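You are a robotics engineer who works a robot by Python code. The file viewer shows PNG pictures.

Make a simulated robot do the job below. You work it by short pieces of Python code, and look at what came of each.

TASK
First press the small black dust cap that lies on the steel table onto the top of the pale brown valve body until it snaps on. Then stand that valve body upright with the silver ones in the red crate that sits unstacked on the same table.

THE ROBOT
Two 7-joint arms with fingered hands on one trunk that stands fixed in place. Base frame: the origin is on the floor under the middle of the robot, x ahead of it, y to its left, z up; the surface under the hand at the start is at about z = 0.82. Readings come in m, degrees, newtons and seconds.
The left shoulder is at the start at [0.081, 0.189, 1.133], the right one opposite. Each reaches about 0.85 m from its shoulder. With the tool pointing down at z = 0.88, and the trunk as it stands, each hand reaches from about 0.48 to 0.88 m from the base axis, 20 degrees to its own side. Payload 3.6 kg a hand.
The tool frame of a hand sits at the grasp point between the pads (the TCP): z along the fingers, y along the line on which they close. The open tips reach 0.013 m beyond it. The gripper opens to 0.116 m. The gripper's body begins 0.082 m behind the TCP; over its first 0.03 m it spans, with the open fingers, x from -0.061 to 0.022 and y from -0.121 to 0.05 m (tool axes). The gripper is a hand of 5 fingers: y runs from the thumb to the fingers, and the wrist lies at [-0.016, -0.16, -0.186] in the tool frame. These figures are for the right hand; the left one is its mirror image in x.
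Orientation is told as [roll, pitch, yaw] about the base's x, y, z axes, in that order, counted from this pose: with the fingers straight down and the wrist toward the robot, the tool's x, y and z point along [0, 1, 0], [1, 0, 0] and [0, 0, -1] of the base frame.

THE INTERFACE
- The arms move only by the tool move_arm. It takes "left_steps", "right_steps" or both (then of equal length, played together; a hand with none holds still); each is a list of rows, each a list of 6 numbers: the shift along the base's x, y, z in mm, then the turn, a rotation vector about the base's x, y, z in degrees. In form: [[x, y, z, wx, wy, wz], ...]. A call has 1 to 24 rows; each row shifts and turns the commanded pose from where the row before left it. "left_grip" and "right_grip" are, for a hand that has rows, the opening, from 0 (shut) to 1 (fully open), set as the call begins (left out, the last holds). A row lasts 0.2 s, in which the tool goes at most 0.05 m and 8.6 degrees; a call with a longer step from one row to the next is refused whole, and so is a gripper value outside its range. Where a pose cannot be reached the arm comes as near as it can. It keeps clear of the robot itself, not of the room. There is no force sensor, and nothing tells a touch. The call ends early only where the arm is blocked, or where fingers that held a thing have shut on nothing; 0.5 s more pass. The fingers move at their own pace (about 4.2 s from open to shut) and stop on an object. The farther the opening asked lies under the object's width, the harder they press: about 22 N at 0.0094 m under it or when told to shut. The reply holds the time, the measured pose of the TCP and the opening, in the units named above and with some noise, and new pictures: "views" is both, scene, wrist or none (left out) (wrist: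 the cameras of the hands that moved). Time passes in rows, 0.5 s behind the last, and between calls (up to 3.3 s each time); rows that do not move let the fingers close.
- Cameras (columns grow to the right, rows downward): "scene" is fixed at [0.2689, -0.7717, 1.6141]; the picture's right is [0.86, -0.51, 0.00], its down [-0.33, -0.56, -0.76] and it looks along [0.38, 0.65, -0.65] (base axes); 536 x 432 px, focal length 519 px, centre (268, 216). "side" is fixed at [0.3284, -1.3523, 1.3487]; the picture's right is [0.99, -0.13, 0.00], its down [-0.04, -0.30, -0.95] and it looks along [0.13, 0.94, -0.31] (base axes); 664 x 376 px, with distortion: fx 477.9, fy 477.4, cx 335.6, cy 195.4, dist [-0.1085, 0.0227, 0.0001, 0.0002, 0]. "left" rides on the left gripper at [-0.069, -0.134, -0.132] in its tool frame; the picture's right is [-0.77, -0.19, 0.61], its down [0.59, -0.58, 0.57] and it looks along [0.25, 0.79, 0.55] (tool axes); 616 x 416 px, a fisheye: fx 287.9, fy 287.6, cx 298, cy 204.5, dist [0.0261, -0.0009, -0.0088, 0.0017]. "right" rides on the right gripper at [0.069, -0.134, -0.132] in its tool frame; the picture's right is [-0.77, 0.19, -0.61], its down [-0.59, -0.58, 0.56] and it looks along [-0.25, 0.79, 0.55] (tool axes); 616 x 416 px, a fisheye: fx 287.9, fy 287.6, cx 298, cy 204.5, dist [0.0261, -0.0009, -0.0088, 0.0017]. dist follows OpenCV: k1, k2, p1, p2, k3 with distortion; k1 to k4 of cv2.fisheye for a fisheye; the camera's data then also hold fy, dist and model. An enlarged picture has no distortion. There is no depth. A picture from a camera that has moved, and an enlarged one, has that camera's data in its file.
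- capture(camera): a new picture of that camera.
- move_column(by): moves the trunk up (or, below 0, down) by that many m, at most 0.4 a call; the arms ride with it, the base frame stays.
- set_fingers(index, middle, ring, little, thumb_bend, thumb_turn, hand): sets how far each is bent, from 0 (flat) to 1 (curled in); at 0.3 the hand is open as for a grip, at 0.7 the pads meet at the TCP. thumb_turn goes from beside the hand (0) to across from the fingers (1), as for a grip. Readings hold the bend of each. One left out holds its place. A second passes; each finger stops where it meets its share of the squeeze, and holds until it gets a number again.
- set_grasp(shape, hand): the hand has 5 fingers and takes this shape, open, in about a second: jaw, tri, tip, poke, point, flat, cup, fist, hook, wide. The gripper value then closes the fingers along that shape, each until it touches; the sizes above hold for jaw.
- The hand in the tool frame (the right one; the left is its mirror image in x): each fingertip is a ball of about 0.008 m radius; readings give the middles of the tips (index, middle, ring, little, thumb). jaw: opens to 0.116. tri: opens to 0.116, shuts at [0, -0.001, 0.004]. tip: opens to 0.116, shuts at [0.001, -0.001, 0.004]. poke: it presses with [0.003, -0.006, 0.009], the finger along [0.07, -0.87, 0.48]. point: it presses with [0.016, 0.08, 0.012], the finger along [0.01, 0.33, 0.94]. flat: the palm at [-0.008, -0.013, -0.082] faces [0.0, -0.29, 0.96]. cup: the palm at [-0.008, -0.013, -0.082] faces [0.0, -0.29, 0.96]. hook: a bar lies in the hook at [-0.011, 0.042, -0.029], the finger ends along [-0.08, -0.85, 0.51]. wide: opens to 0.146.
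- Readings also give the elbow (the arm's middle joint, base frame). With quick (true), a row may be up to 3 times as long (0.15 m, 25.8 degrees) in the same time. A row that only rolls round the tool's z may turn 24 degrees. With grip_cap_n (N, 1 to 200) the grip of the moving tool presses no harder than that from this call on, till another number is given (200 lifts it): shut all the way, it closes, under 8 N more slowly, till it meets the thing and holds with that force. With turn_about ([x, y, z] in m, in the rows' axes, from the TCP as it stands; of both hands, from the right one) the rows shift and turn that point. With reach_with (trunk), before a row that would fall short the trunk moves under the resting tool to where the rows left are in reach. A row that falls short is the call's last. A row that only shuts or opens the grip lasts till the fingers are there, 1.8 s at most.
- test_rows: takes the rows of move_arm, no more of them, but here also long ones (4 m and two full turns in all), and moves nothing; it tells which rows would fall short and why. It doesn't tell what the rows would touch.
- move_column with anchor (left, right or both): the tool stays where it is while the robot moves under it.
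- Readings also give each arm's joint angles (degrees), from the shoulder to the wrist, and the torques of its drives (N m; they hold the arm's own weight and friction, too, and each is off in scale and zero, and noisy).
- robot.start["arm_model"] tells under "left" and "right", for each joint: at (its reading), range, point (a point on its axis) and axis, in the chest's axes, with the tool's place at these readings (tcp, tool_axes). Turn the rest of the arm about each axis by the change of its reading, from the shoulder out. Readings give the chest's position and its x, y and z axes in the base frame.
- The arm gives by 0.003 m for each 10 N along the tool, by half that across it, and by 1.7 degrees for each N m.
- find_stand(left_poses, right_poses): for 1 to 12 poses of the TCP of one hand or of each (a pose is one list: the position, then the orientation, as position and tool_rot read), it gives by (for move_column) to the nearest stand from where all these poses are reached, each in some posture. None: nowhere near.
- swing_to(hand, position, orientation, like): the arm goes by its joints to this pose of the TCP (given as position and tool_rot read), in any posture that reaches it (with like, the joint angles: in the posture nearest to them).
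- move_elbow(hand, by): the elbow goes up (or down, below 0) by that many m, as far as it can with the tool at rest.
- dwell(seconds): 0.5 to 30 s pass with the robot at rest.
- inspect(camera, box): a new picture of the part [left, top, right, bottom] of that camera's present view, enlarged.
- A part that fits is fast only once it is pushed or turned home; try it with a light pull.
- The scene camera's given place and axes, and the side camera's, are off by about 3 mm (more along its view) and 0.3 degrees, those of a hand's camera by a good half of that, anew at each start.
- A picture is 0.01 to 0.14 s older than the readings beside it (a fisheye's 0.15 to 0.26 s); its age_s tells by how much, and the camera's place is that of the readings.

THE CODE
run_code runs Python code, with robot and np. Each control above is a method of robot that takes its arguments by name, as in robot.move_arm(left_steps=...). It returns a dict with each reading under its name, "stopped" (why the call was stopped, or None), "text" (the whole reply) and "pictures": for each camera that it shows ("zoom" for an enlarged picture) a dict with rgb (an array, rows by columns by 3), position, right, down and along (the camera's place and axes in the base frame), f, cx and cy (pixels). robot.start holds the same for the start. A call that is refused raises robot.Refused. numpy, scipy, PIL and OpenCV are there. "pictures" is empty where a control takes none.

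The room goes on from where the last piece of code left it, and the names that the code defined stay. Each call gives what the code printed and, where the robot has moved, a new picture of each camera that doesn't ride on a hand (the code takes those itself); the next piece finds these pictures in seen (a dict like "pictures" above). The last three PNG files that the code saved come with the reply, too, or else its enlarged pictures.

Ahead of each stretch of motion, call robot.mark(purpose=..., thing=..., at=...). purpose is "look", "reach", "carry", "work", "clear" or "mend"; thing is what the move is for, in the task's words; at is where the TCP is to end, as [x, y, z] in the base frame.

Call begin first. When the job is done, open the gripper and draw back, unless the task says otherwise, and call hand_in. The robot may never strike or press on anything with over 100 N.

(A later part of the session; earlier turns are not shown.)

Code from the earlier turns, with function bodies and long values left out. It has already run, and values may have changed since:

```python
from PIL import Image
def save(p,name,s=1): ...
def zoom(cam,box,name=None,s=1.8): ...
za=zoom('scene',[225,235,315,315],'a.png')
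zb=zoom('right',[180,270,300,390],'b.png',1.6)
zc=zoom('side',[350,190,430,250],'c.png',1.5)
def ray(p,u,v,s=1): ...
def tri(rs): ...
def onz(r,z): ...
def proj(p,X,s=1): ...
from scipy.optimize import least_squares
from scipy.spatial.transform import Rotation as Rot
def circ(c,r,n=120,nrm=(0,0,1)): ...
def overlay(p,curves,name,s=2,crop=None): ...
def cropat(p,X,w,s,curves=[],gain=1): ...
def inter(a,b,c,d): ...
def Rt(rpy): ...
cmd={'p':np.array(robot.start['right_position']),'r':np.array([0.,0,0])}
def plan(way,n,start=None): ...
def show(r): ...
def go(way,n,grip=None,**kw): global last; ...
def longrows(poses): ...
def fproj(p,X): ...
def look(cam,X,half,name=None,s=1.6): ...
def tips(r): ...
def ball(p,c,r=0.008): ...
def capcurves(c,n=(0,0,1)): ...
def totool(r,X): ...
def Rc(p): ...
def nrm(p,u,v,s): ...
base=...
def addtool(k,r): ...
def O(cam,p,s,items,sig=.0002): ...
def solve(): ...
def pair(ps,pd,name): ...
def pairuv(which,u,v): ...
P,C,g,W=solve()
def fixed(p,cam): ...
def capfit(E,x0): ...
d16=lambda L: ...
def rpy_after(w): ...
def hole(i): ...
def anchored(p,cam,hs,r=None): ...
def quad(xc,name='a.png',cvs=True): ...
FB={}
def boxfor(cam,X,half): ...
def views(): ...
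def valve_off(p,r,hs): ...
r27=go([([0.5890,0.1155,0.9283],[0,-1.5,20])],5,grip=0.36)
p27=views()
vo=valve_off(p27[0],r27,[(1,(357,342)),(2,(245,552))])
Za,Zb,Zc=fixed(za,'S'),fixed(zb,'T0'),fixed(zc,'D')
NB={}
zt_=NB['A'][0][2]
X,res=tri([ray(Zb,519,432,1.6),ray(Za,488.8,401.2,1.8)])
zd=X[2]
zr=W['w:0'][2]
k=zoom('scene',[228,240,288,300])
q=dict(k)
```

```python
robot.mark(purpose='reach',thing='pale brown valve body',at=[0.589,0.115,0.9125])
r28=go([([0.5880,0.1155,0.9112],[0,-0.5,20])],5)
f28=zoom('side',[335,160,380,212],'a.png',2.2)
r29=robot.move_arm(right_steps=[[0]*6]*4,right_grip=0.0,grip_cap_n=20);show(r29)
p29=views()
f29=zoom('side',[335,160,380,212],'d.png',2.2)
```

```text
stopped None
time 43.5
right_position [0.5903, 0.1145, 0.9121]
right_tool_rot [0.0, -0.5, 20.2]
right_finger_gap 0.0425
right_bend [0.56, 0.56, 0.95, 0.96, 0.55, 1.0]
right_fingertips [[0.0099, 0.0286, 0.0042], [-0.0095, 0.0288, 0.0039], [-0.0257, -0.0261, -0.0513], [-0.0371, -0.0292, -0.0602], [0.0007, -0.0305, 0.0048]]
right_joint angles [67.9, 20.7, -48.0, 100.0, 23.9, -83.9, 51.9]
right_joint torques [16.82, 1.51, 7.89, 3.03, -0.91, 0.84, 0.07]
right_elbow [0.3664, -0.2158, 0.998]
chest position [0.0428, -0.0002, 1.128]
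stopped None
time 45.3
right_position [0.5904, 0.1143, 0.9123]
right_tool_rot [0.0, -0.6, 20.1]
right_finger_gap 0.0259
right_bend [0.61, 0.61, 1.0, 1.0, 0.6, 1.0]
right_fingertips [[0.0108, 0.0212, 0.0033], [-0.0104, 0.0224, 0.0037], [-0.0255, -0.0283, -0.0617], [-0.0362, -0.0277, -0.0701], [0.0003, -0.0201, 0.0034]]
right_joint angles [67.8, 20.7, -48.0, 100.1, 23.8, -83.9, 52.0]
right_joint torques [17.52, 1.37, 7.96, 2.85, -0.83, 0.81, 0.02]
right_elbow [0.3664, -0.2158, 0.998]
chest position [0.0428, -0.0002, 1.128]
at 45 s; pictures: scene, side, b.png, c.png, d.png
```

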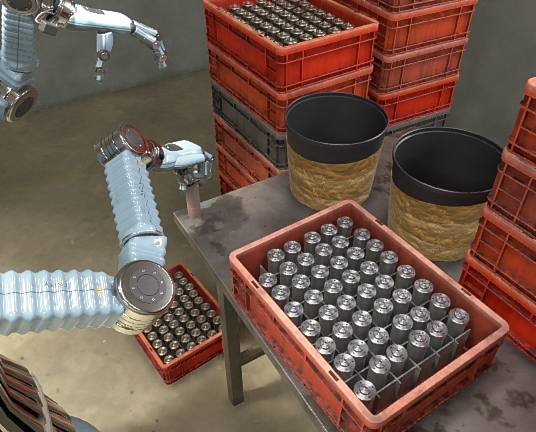

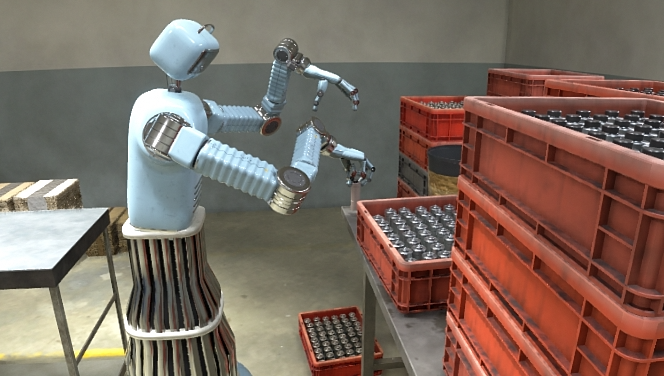

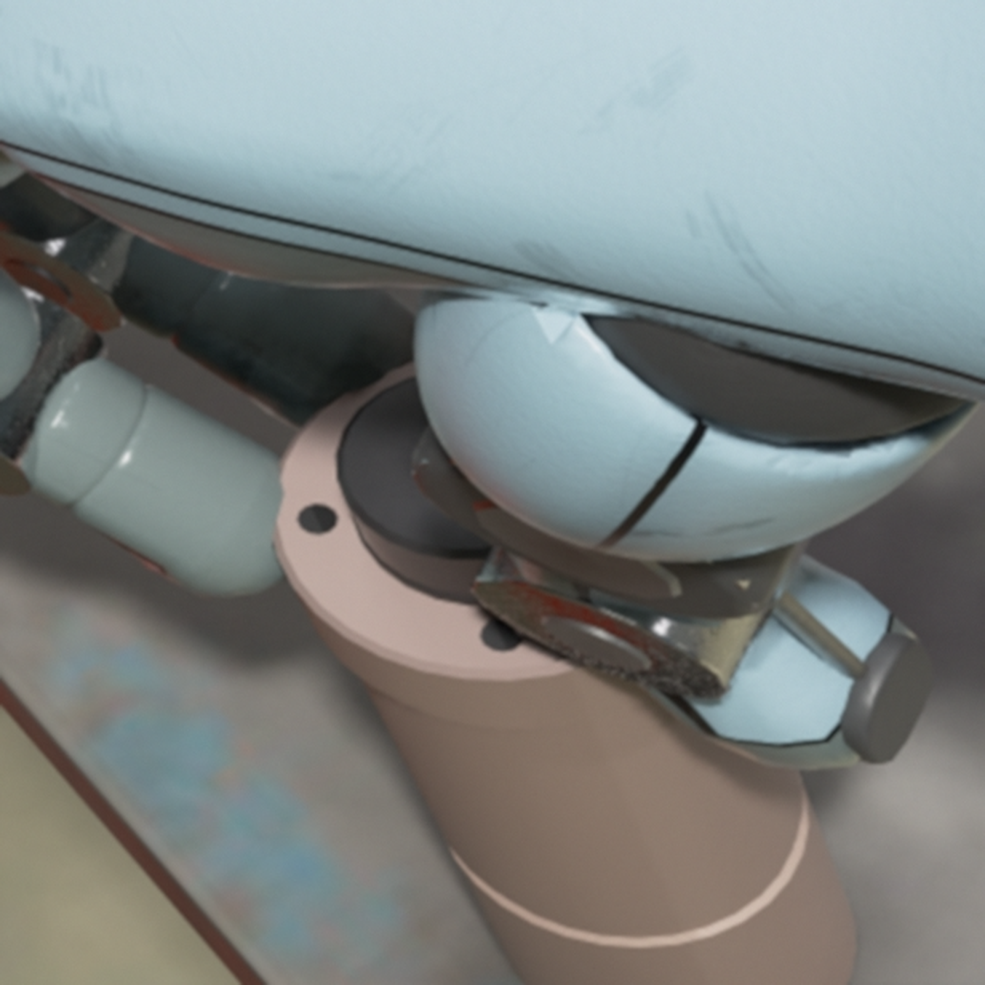

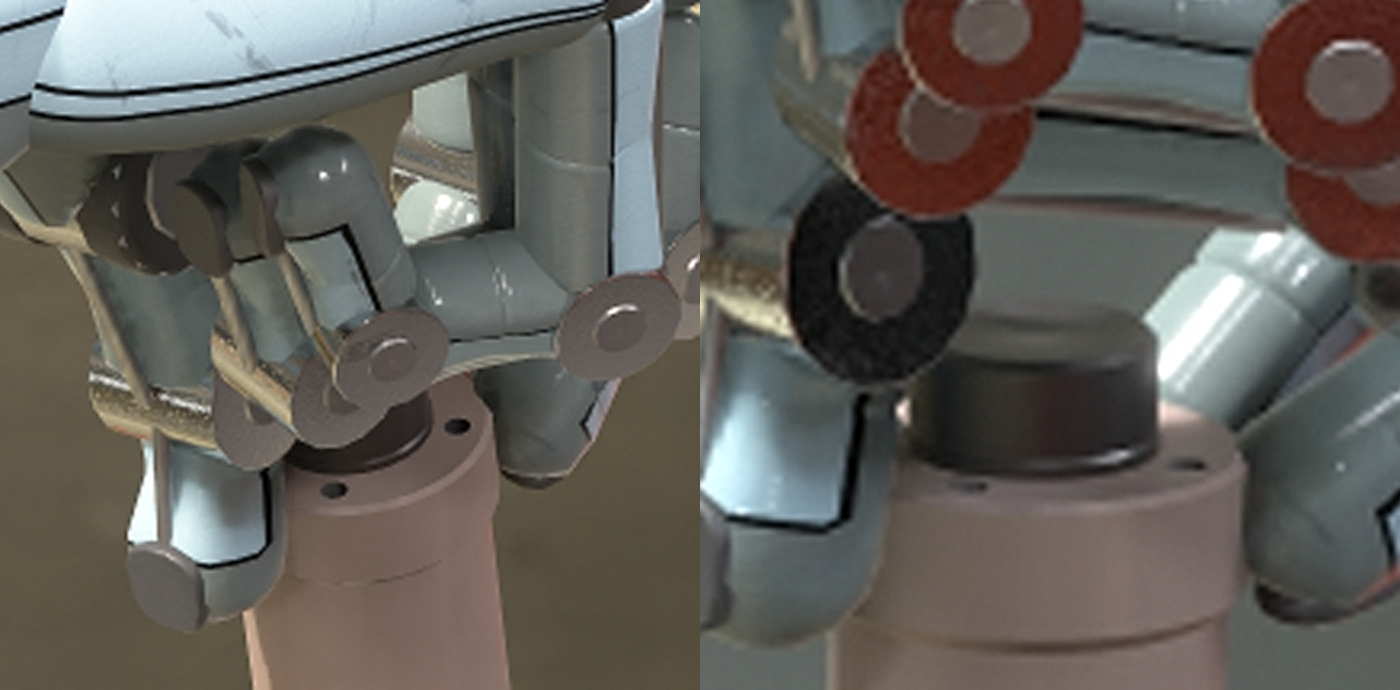

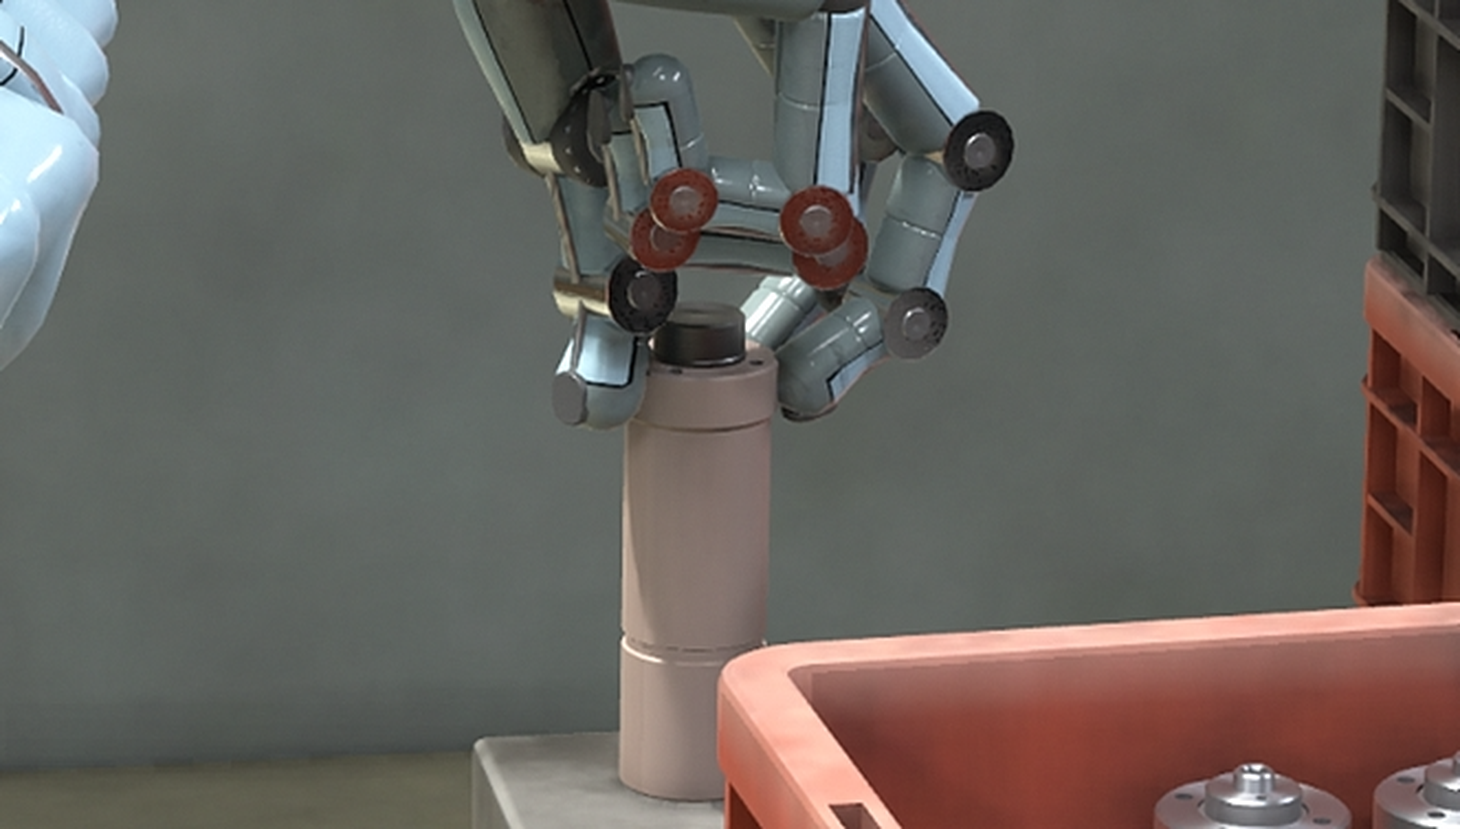

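```python
robot.mark(purpose='carry',thing='pale brown valve body',at=[0.589,-0.184,0.92])
r30=go([([0.5885,0.1155,0.9200],[0,-0.5,20])],4)
p30=views()
f30=zoom('side',[335,160,380,212],'d.png',2.2)
Image.fromarray(np.hstack([p29[0]['rgb'],p30[0]['rgb']]).astype(np.uint8)).save('a.png')
```

```text
stopped None
time 46.6
right_position [0.5898, 0.1145, 0.9228]
right_tool_rot [-0.1, -0.5, 20.1]
right_finger_gap 0.026
right_bend [0.61, 0.6, 1.0, 1.0, 0.6, 1.0]
right_fingertips [[0.0108, 0.0212, 0.0033], [-0.01, 0.0219, 0.0051], [-0.0263, -0.0251, -0.0647], [-0.0378, -0.0276, -0.0717], [0.0003, -0.0201, 0.0034]]
right_joint angles [68.7, 20.7, -47.2, 100.2, 24.8, -85.0, 51.6]
right_joint torques [20.73, 1.46, 9.9, 3.64, -1.43, 1.41, 0.05]
right_elbow [0.3631, -0.2155, 1.0008]
chest position [0.0431, -0.0001, 1.128]
at 47 s; pictures: scene, side, c.png, d.png, a.png
```

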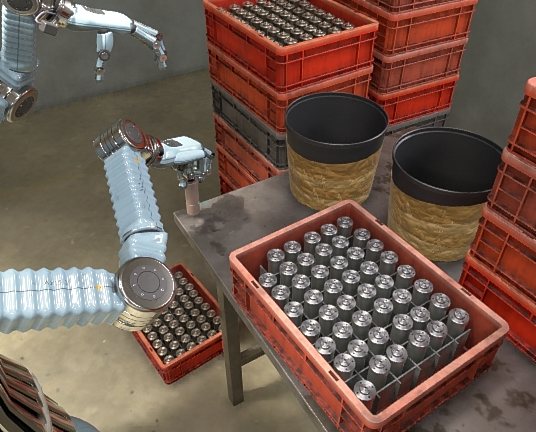

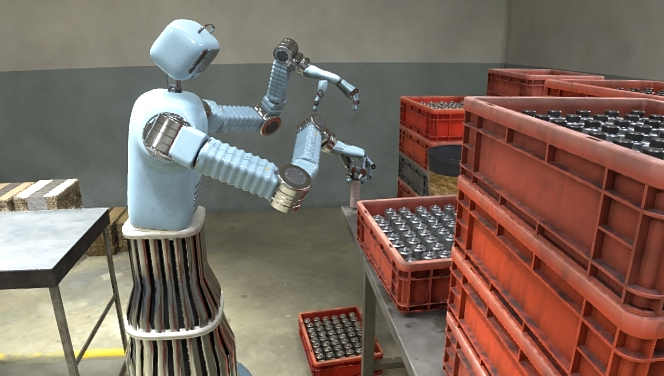

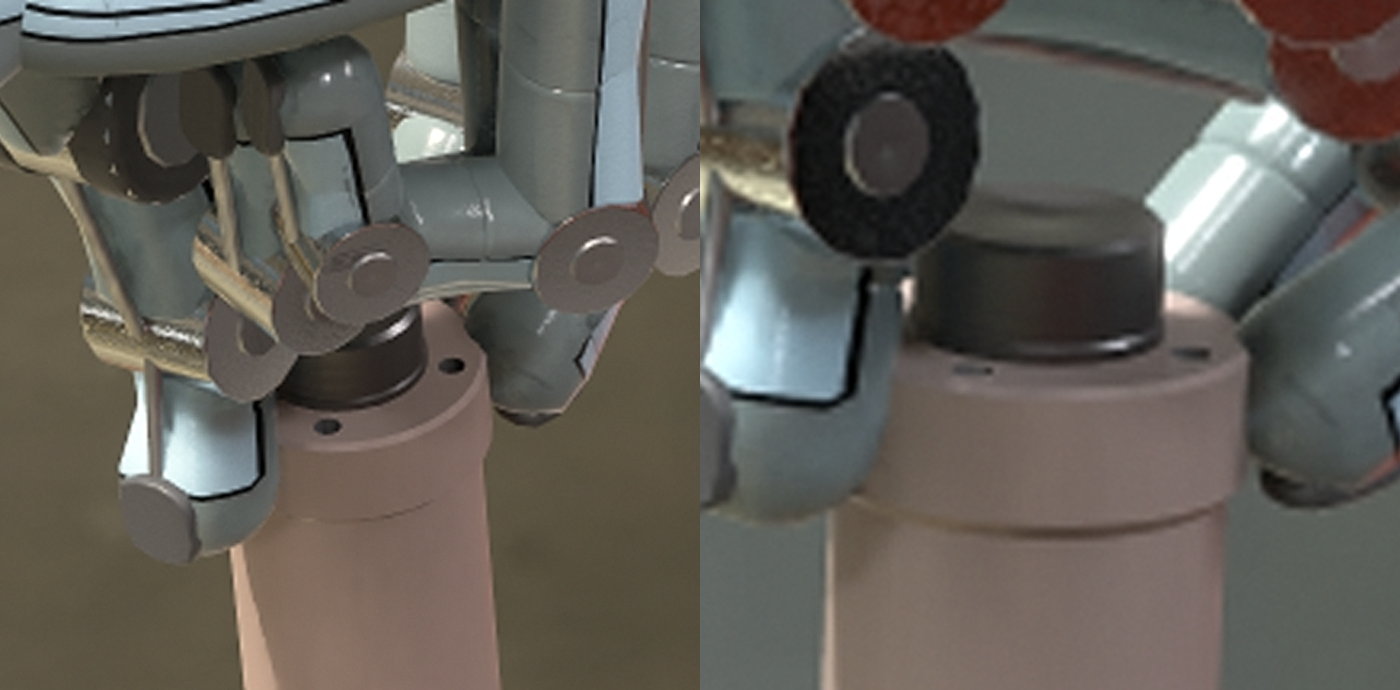

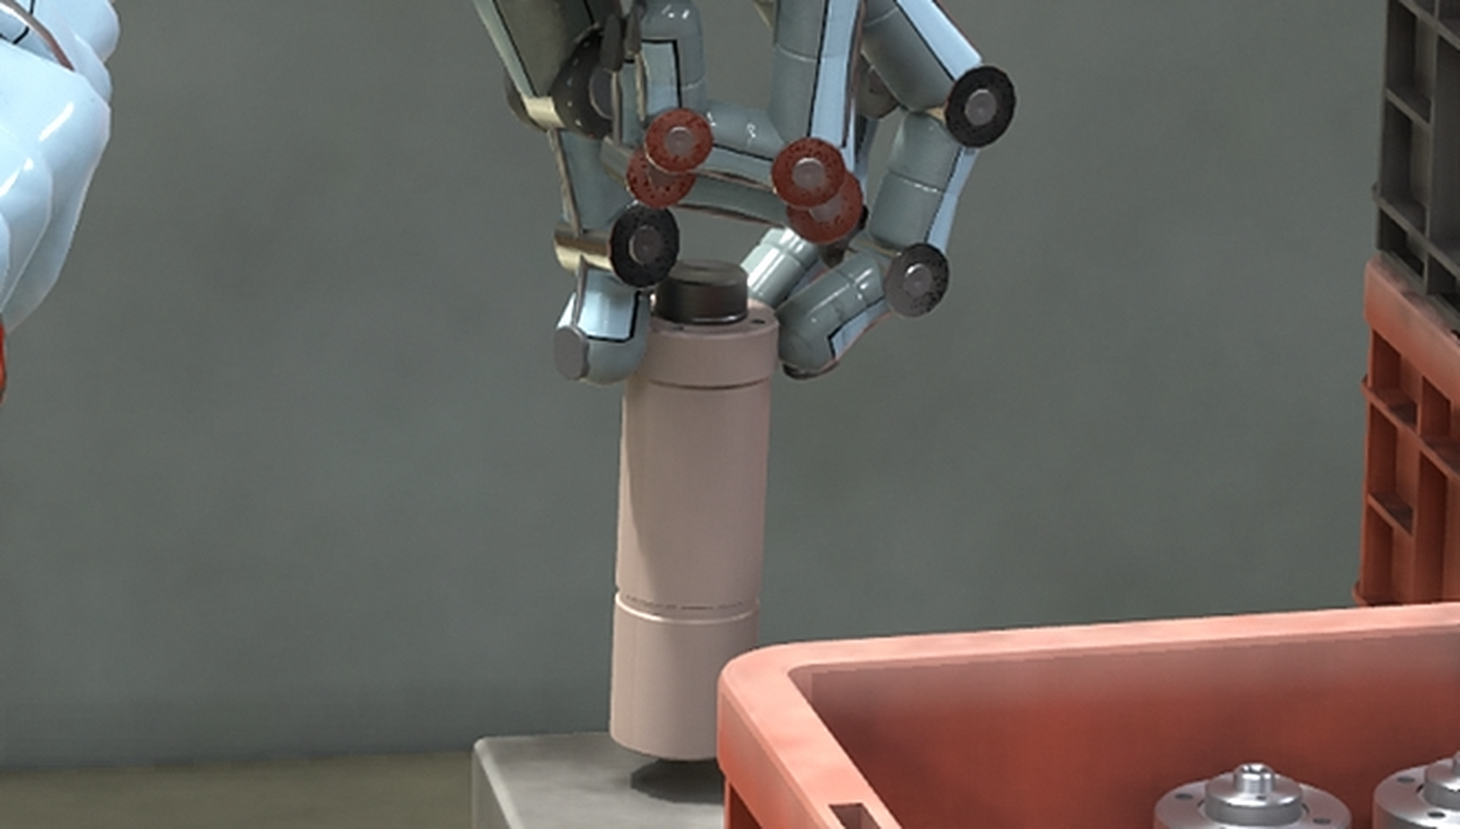

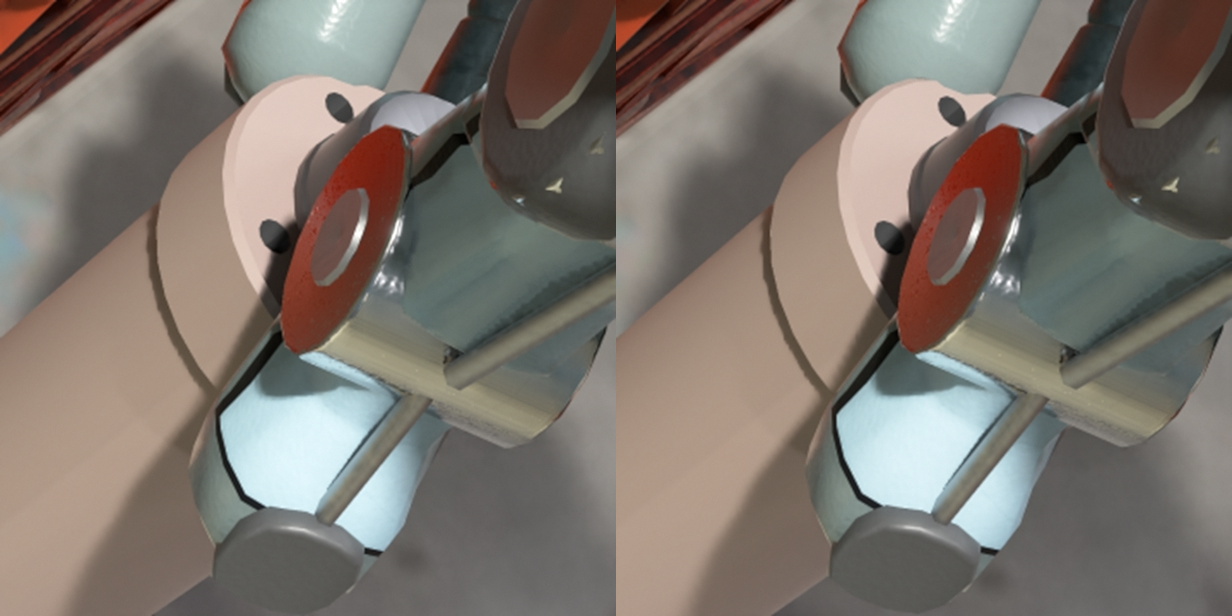

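```python
way=[([0.590,0.085,0.995],[0,-1,11]),([0.592,-0.04,1.056],[0,-2,-12]),([0.589,-0.15,1.058],[0,-2,-28]),([0.5875,-0.182,1.045],[0,-2,-33])]
rows=plan(way,22);print(np.abs(np.array(rows)).max(0))
t=robot.test_rows(right_steps=rows)['text'];print(t)
if t.startswith('every row'):
    robot.mark(purpose='carry',thing='pale brown valve body',at=[0.588,-0.183,0.92])
    r31=go(way,22)
    a31=zoom('right',FB['right'])
    s31=look('scene',[0.589,-0.183,0.98],62,'b.png',2)
    d31=look('side',[0.589,-0.183,0.98],36,'c.png',2.2)
    w31=look('right',[0.589,-0.183,0.97],90,'a.png')
```

```text
[ 0.7468 25.4966 16.3035  0.0292  0.2268  4.3945]
every row is in reach
right fingertips at the last pose, as now bent (base frame): [[0.612, -0.186, 1.042], [0.602, -0.204, 1.041], [0.552, -0.19, 1.11], [0.544, -0.199, 1.117], [0.572, -0.172, 1.042]]
stopped None
time 51.6
right_position [0.5899, -0.1825, 1.046]
right_tool_rot [0.0, -1.8, -32.9]
right_finger_gap 0.026
right_bend [0.61, 0.61, 1.0, 1.0, 0.6, 1.0]
right_fingertips [[0.0108, 0.0212, 0.0033], [-0.0097, 0.0216, 0.0043], [-0.0263, -0.0251, -0.0647], [-0.0378, -0.0276, -0.0717], [0.0003, -0.0201, 0.0034]]
right_joint angles [96.7, 63.5, -67.5, 114.5, 54.2, -104.6, 97.5]
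right_joint torques [17.87, 4.91, 10.39, -2.29, -1.94, -0.37, 0.04]
right_elbow [0.3309, -0.3731, 1.2024]
chest position [0.0451, -0.0002, 1.1225]
at 52 s; pictures: scene, side, b.png, c.png, a.png
```

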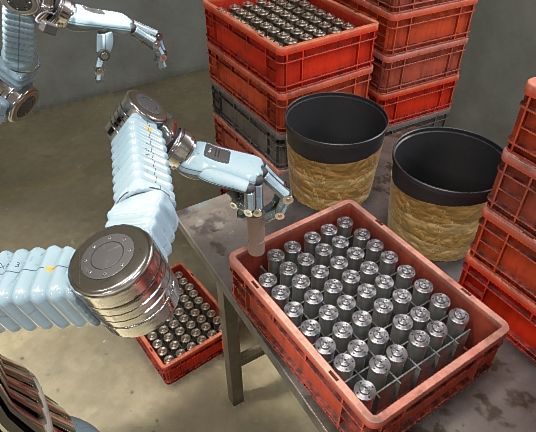

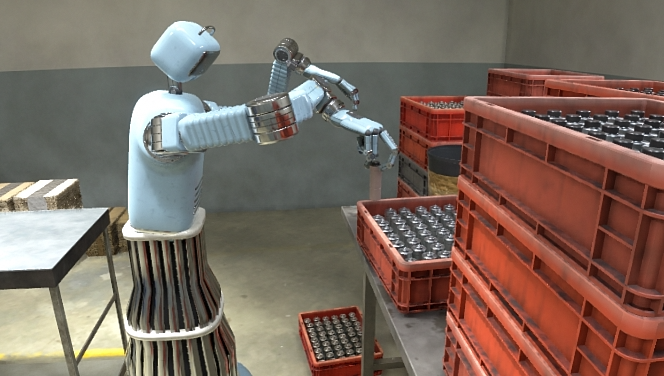

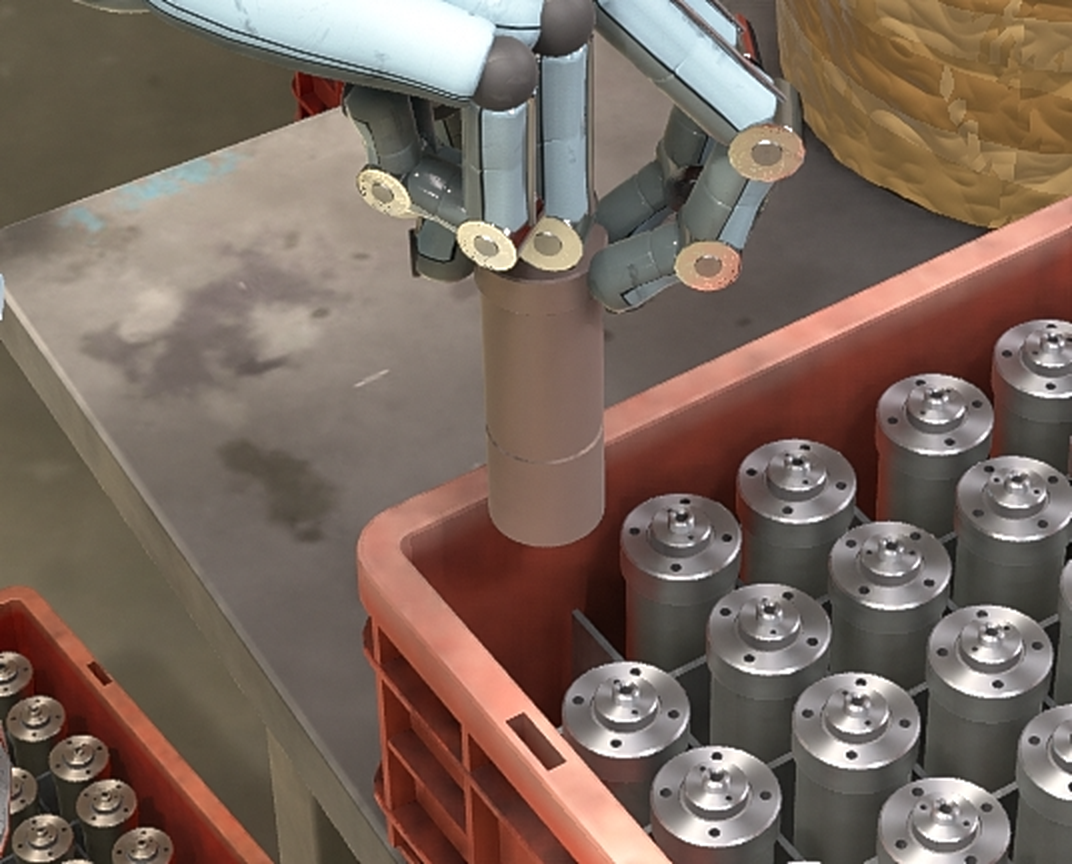

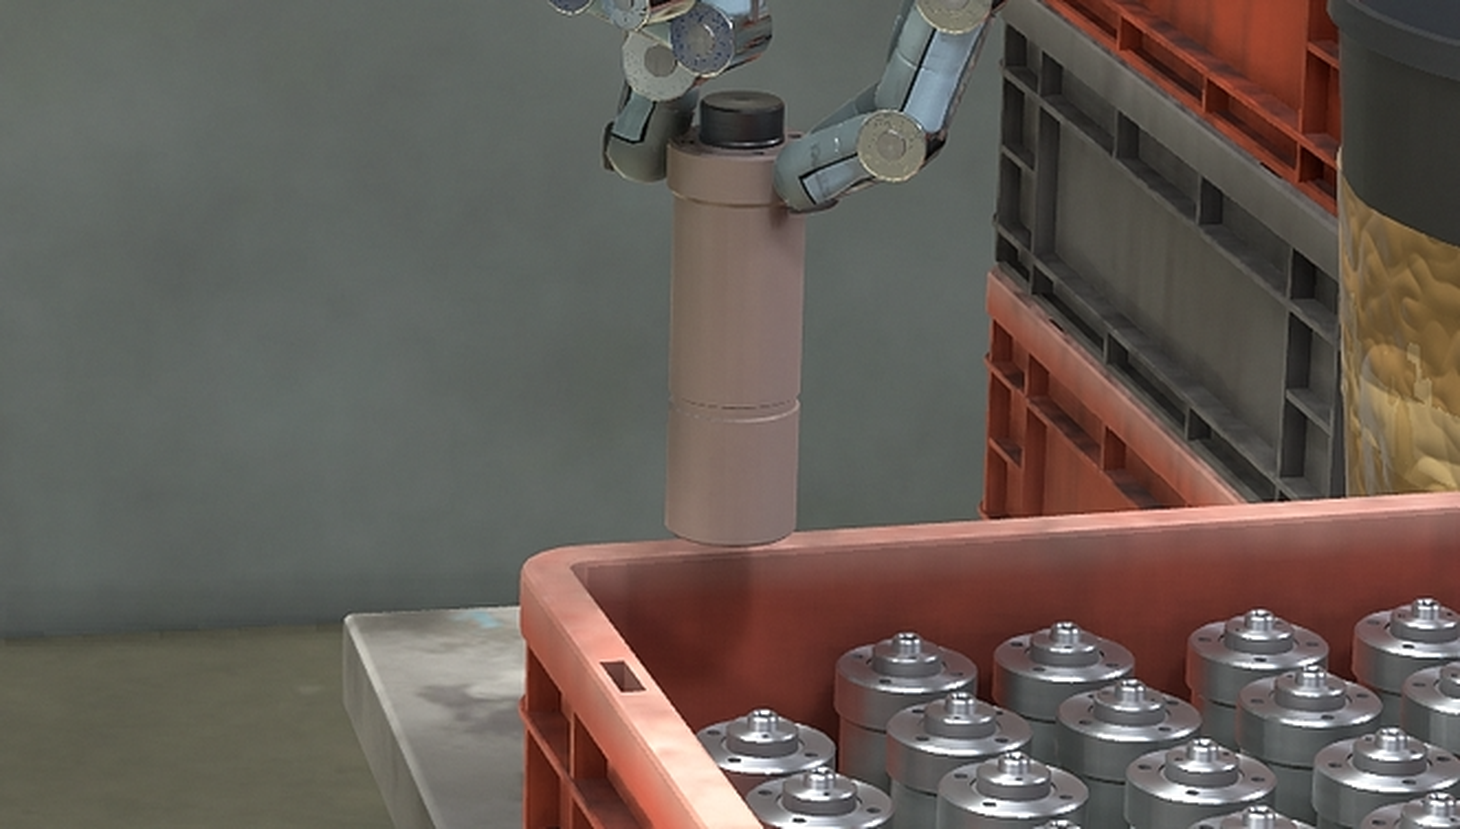

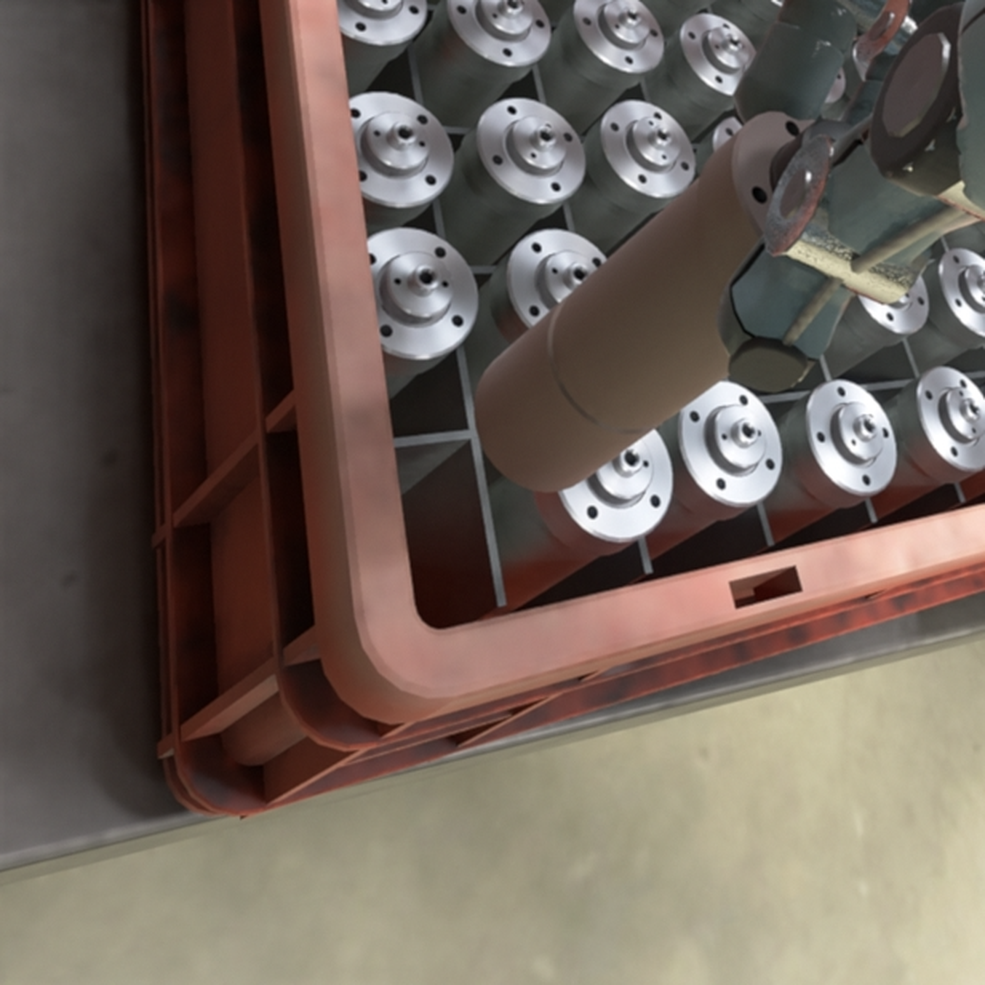

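```python
base['T31']=(np.array(r31['right_position']),Rt(r31['right_tool_rot']),.0015,.2)
O('T31',w31,1.6,[('w:2',(426,276)),('w:3',(580,273)),('w:4',(404,133)),('w:5',(748,429)),('w:C',(631,458)),('w:0',(735,609)),('w:1',(797,565)),('w:X',(473,434))])
O('S',za,1.8,[('w:C',(461,408)),('w:X',(488.8,401.2))]);O('D',zc,1.5,[('w:C',(384,235))],.0003);O('T0',zb,1.6,[('w:X',(519,432))])
P,C,g,W=solve();print({k:v for k,v in W.items() if k[0]=='w'})
def cylfit(bot,sil,x0):
    def res(x):
        n=np.array([x[3],x[4],1]);n/=np.linalg.norm(n);out=[]
        for p,s,pts in bot:
            uv=proj(p,circ(x[:3]+n*.0003,.0149,720,n),s);sc=s*p['f']/np.dot(x[:3]-p['position'],p['along'])/1000
            for q in pts:
                i=np.argmin(np.linalg.norm(uv-q,axis=1));t=uv[(i+1)%720]-uv[i-1];t/=np.linalg.norm(t);d=np.array(q)-uv[i];out.append((t[0]*d[1]-t[1]*d[0])/sc)
        for p,s,pts in sil:
            for q in pts:
                o,d=ray(p,*q,s);m=np.cross(d,n);m/=np.linalg.norm(m);out.append((abs(m@(o-x[:3]))-.015)*1000)
        return np.array(out)
    s=least_squares(res,x0,x_scale=[.001,.001,.001,.02,.02],diff_step=1e-5);print(s.x,np.degrees(s.x[3:]),s.fun.round(1));return s.x
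Wq,Sq,Dq=fixed(w31,'T31'),fixed(s31,'S'),fixed(d31,'D')
xv=cylfit([(Wq,1.6,[(475,410),(490,458),(540,492)]),(Sq,2,[(547,547),(505,533),(590,533)]),(Dq,2.2,[(730,546)])],
 [(Wq,1.6,[(520,338),(680,195),(600,468),(700,396)]),(Sq,2,[(484,330),(604,330),(489,490),(604,490)]),(Dq,2.2,[(672,230),(805,230),(665,515),(796,515)])],np.array([.59,-.183,.955,.01,.01]))
Rcr=Rot.from_euler('z',2.9,degrees=True).as_matrix()
def cell(X): return 1000*Rcr.T@(np.array(X)-W['w:X'])
print('bottom',cell(xv[:3]),'top',cell(xv[:3]+.0917*np.array([xv[3],xv[4],1])))
for k in ('w:2','w:3','w:C'): print(k,cell(W[k]))
for uv in ((397,442),(503,604),(460,352),(648,572)): print('div',cell(onz(ray(Wq,*uv,1.6),W['w:X'][2])))
for uv in ((393,442),(414,600),(445,628),(560,601)): print('rim',cell(onz(ray(Wq,*uv,1.6),W['w:0'][2])))
X,res=tri([ray(Sq,708,266,2),ray(Dq,893,146,2.2)]);print('DIP disc',cell(X)-cell(xv[:3]),res)
X,res=tri([ray(Sq,618,280,2),ray(Dq,806,175,2.2)]);print('middle tip',cell(X)-cell(xv[:3]),res)
X,res=tri([ray(Sq,414,252,2),ray(Dq,608,146,2.2),ray(Wq,768,365,1.6)]);print('thumb nail',cell(X)-cell(xv[:3]),res)
Image.fromarray(np.hstack([p30[0]['rgb'],a31['rgb']]).astype(np.uint8)).save('a.png')
```

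```text
rms 0.5889230624574494 max 3.5428970109862163
{'L': [-0.63, -0.37, -0.56, 0.03, 0.09, -0.09], 'S': [0.48, 0.33, 0.32, 0.5, 1.0, -0.88], 'D': [-0.17, -0.95, 0.63, -0.03, 0.48, -0.4], 'M': [0.16, 0.05, 0.07, -0.89, -0.55, 0.2], 'T0': [0.02, 0.16, 0.41, 0.04, -0.44, 0.18], 'T1': [3.54, 2.06, 1.01, 0.01, -0.4, -0.3], 'T5': [-2.39, -2.11, -1.27, -0.3, 0.27, 0.13], 'T31': [-0.92, -0.19, -1.55, 0.23, 0.2, -0.28]}
vx,vy,zt,hf,ht,rh,ph,cx,cy,hc [ 0.5931  0.1166  0.8217  0.0918  0.0983  0.0126 -0.5624  0.6092  0.0707  0.0087]
[0.0009 0.0006 0.0011 0.0002 0.0002 0.     0.0038 0.0009 0.0006 0.0002]
{'w:0': array([ 0.5509, -0.2306,  0.9409]), 'w:1': array([ 0.5572, -0.2502,  0.941 ]), 'w:2': array([ 0.6347, -0.1769,  0.9238]), 'w:3': array([ 0.6368, -0.2183,  0.9238]), 'w:4': array([ 0.6733, -0.175 ,  0.9239]), 'w:5': array([ 0.5944, -0.2603,  0.9237]), 'w:C': array([ 0.5898, -0.2234,  0.9237]), 'w:X': array([ 0.6087, -0.2008,  0.8933]), 'w:ip': array([0.5849, 0.0754, 0.8723]), 'w:nail': array([0.5775, 0.0581, 0.8528])}
[ 0.59   -0.1827  0.9549  0.0059 -0.015 ] [ 0.3362 -0.8572] [ 0.   0.5  0.8 -0.2 -0.7  0.  -0.2 -0.5 -0.   0.3  0.1 -0.2 -0.1 -0.4  0.1 -0.  -0.  -0.3  0.4]
bottom [-17.7555  18.9819  61.5315] top [-17.2875  17.5846 153.2315]
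w:2 [27.1808 22.5683 30.4915]
w:3 [ 27.1818 -18.8866  30.4518]
w:C [-20.0411 -21.6034  30.3492]
div [-0.0333 19.7     0.    ]
div [-39.6132  -0.151    0.    ]
div [20.7954  0.1462  0.    ]
div [-39.7504 -40.6059   0.    ]
rim [-15.3989  43.7679  47.5229]
rim [-44.3393  43.7123  47.5229]
rim [-50.1191  38.6098  47.5229]
rim [-50.0499  14.4623  47.5229]
DIP disc [ 24.3157 -37.8731  98.3931] [array([-0.3,  0. , -0.2]), array([ 0.3, -0. ,  0.2])]
middle tip [ 10.0089 -20.3423  88.1538] [array([-0.2,  0. , -0.1]), array([ 0.2, -0. ,  0.1])]
thumb nail [-25.4692  17.4079  86.9616] [array([ 0.5, -0.2,  0. ]), array([-0.2,  0.1,  0.2]), array([-0.3,  0.1, -0.2])]
at 52 s; pictures: a.png
```

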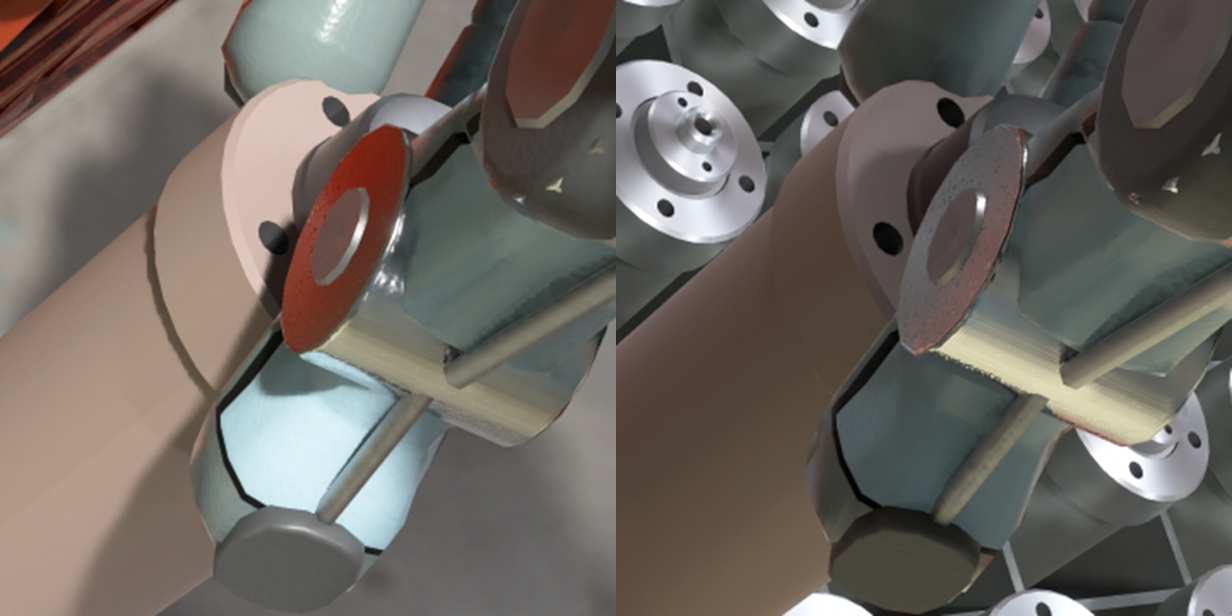

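```python
robot.mark(purpose='carry',thing='pale brown valve body',at=[0.588,-0.182,0.917])
r32=go([([0.5866,-0.1816,1.02],[0,-2,-32.3]),([0.5866,-0.1816,0.952],[0,-2,-31.5])],12)
BS=boxfor('scene',[0.595,-0.19,0.935],40);BD=boxfor('side',[0.595,-0.19,0.94],24)
def cviews():
    a=look('right',cmd['p']+[0,0,-0.015],60,'a.png');b=zoom('scene',BS,'b.png',2);c=zoom('side',BD,'c.png',2.2);return a,b,c
v32=cviews()
```

```text
stopped None
time 54.3
right_position [0.5905, -0.1818, 0.9521]
right_tool_rot [-0.3, -1.7, -31.5]
right_finger_gap 0.026
right_bend [0.61, 0.61, 1.0, 1.0, 0.6, 1.0]
right_fingertips [[0.0108, 0.0212, 0.0033], [-0.0097, 0.0216, 0.0043], [-0.0263, -0.0251, -0.0647], [-0.0378, -0.0276, -0.0717], [0.0003, -0.0201, 0.0034]]
right_joint angles [87.2, 61.8, -73.0, 117.6, 44.2, -99.1, 103.7]
right_joint torques [18.45, 4.77, 10.36, -1.53, -2.04, -0.61, 0.11]
right_elbow [0.3338, -0.3789, 1.1578]
chest position [0.0452, -0.0001, 1.123]
at 54 s; pictures: scene, side, a.png, b.png, c.png
```

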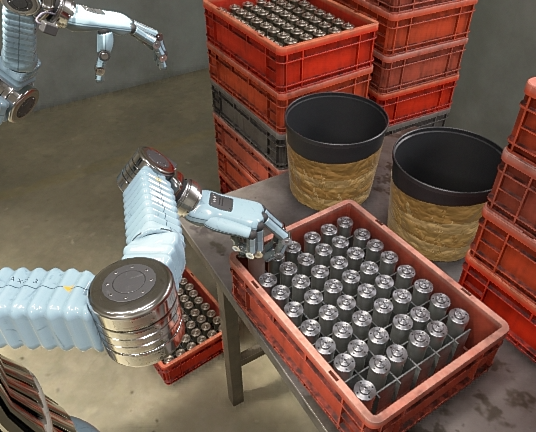

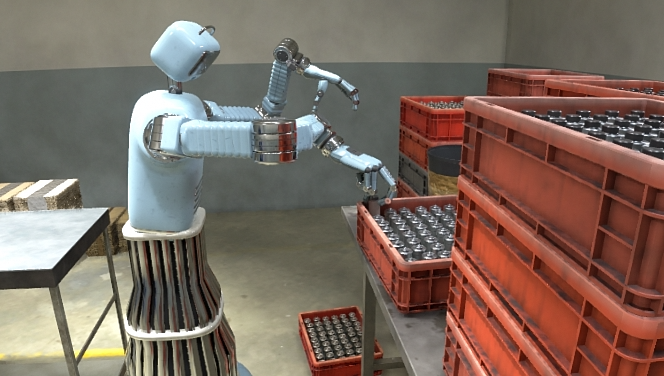

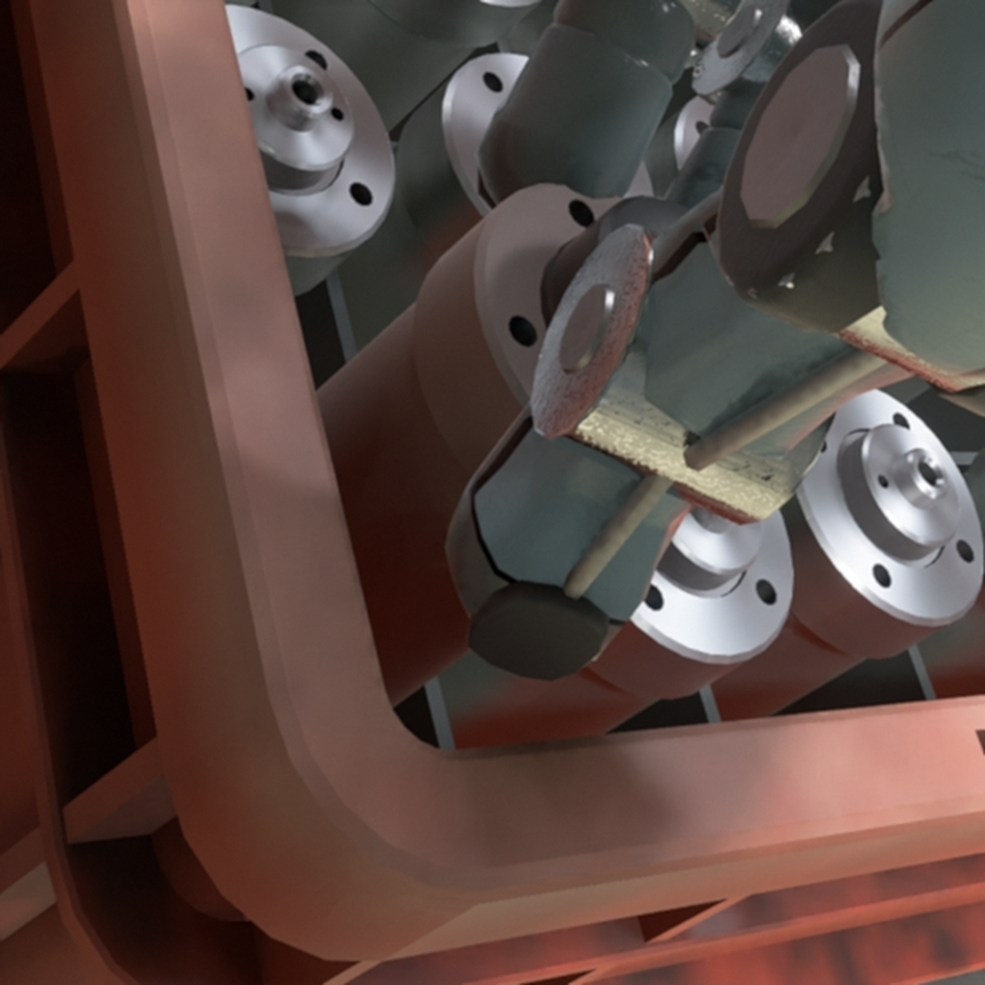

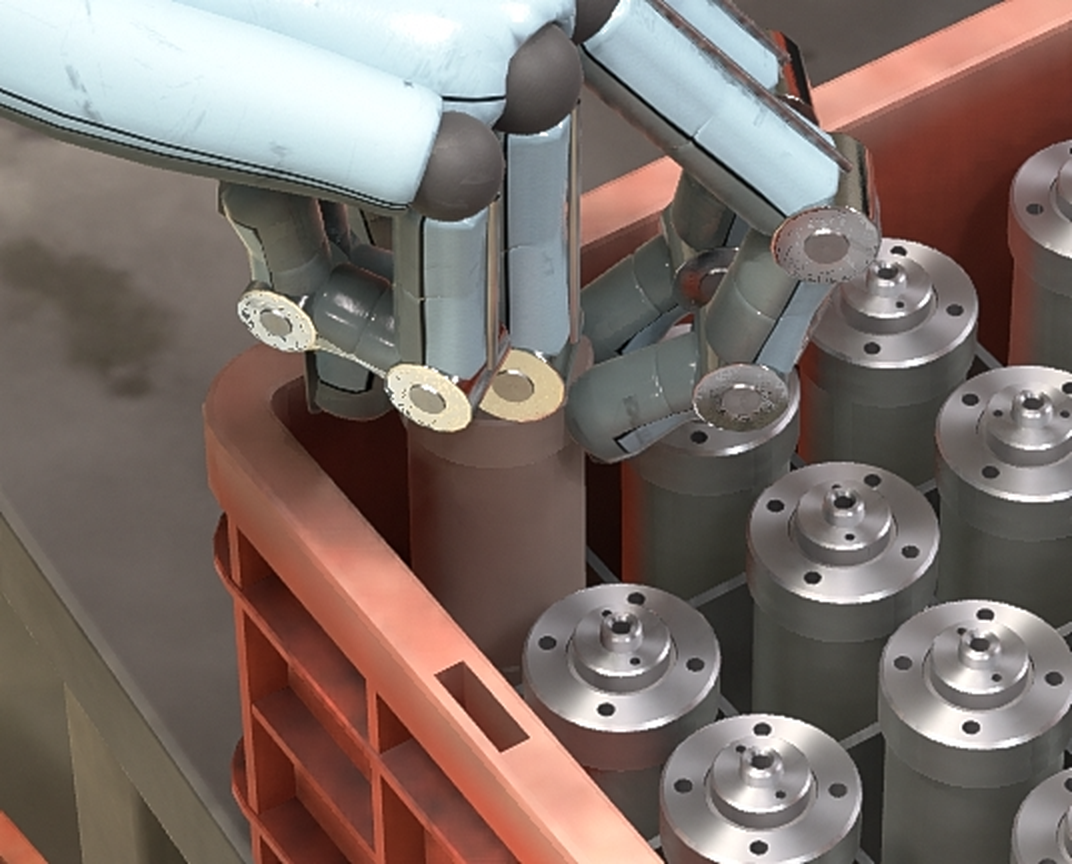

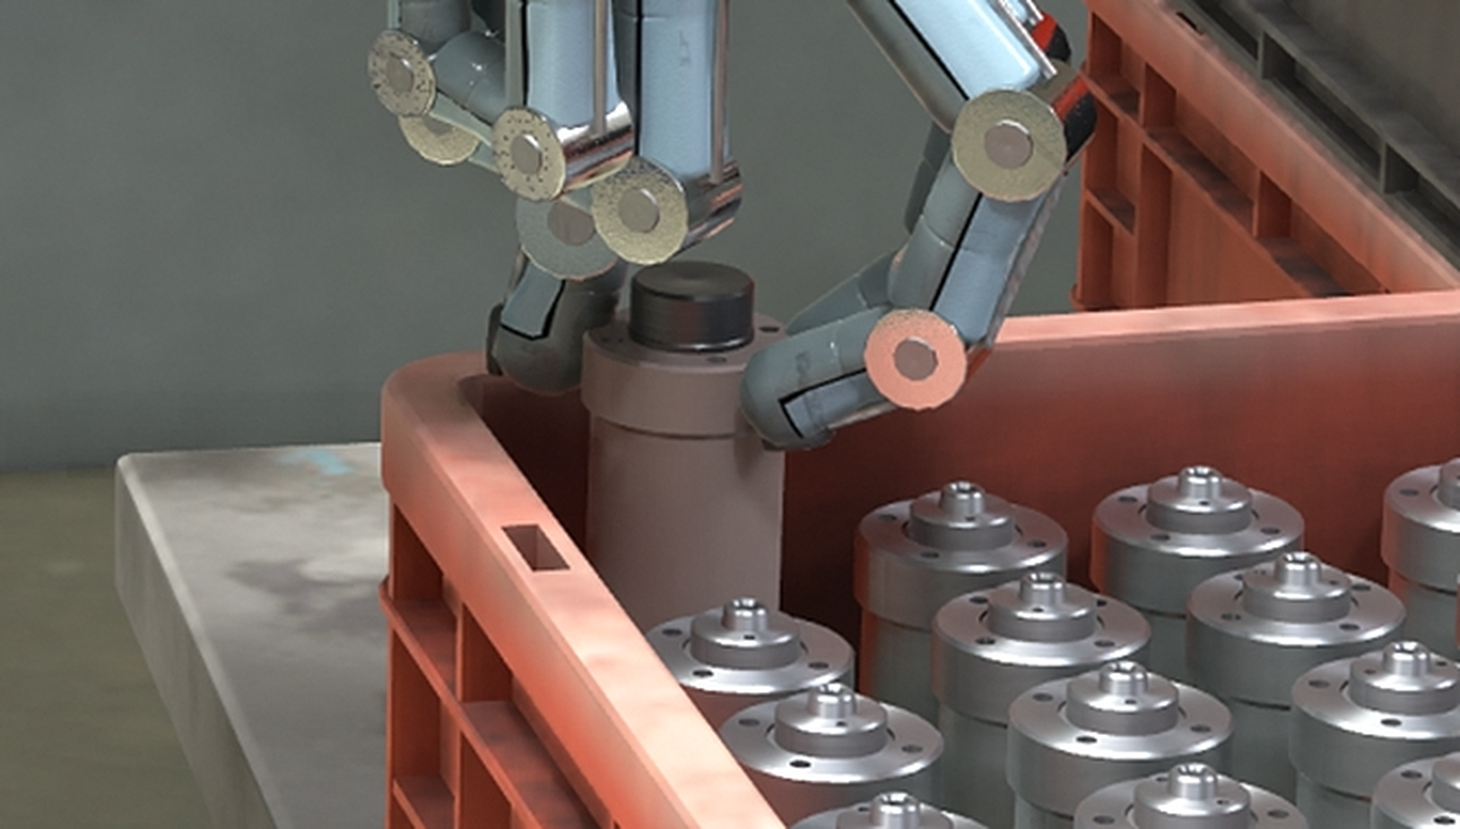

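```python
base['T32']=(np.array(r32['right_position']),Rt(r32['right_tool_rot']),.0015,.2)
O('T32',v32[0],1.6,[('w:2',(307,92)),('w:5',(927,472))])
P,C,g,W=solve()
Wq,Sq,Dq=fixed(v32[0],'T32'),fixed(v32[1],'S'),fixed(v32[2],'D')
print('TCP',cell(P['T31'][0]),cell(P['T32'][0]))
X,res=tri([ray(Sq,742,397,2),ray(Dq,915,358,2.2)]);print('DIP disc',cell(X),res)
X,res=tri([ray(Sq,607,414,2),ray(Dq,787,398,2.2)]);print('middle tip',cell(X),res)
X,res=tri([ray(Sq,309,377,2),ray(Dq,493,340,2.2),ray(Wq,538,633,1.6)]);print('thumb nail',cell(X),res)
xv=cylfit([],[(Wq,1.6,[(330,380),(405,313),(400,700),(460,658)]),(Sq,2,[(411,480),(585,480),(412,555),(586,575)]),(Dq,2.2,[(589,440),(784,470),(587,530),(780,595)])],np.array([.59,-.183,.861,.01,.01]))
for z in (0.861,0.953): print(z,cell(xv[:3]+(z-xv[2])*np.array([xv[3],xv[4],1])))
```

```text
rms 0.5922775190663074 max 3.7273628372739536
{'L': [-0.56, -0.42, -0.59, 0.05, 0.05, -0.06], 'S': [0.53, 0.21, 0.28, 0.5, 0.96, -0.86], 'D': [-0.08, -1.11, 0.54, -0.02, 0.44, -0.39], 'M': [0.07, 0.12, 0.21, -1.01, -0.56, 0.22], 'T0': [0.2, 0.26, 0.33, 0.08, -0.48, 0.3], 'T1': [3.73, 2.04, 0.94, -0.02, -0.43, -0.27], 'T5': [-2.31, -2.06, -1.25, -0.31, 0.28, 0.13], 'T31': [-0.77, -0.14, -1.61, 0.3, 0.14, -0.21], 'T32': [-1.86, -0.43, 0.72, -0.07, 0.04, -0.46]}
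vx,vy,zt,hf,ht,rh,ph,cx,cy,hc [ 0.5934  0.1166  0.8215  0.0918  0.0983  0.0126 -0.5624  0.6095  0.0706  0.0087]
[0.0009 0.0006 0.0011 0.0002 0.0003 0.     0.0038 0.0009 0.0006 0.0002]
TCP [-19.4162  19.2652 150.5026] [-20.436   19.5842  60.0979]
DIP disc [  6.1464 -18.4426  66.7236] [array([ 0., -0.,  0.]), array([-0.,  0., -0.])]
middle tip [-8.081   0.3521 55.0346] [array([-0.,  0., -0.]), array([ 0., -0.,  0.])]
thumb nail [-45.0341  34.7619  55.7812] [array([-0.2,  0.1, -0. ]), array([-0.4, -0. , -0.3]), array([ 0.6, -0.1,  0.3])]
[ 0.5856 -0.1792  0.4305  0.0079 -0.0092] [ 0.4509 -0.5246] [-0.1  0.  -0.   0.  -0.1 -0.2  0.1  0.   0.   0.  -0.1  0.2]
0.861 [-19.2337  18.8045 -32.0764]
0.953 [-18.5532  17.9266  59.9236]
at 54 s; pictures: none, as the robot has not moved
```

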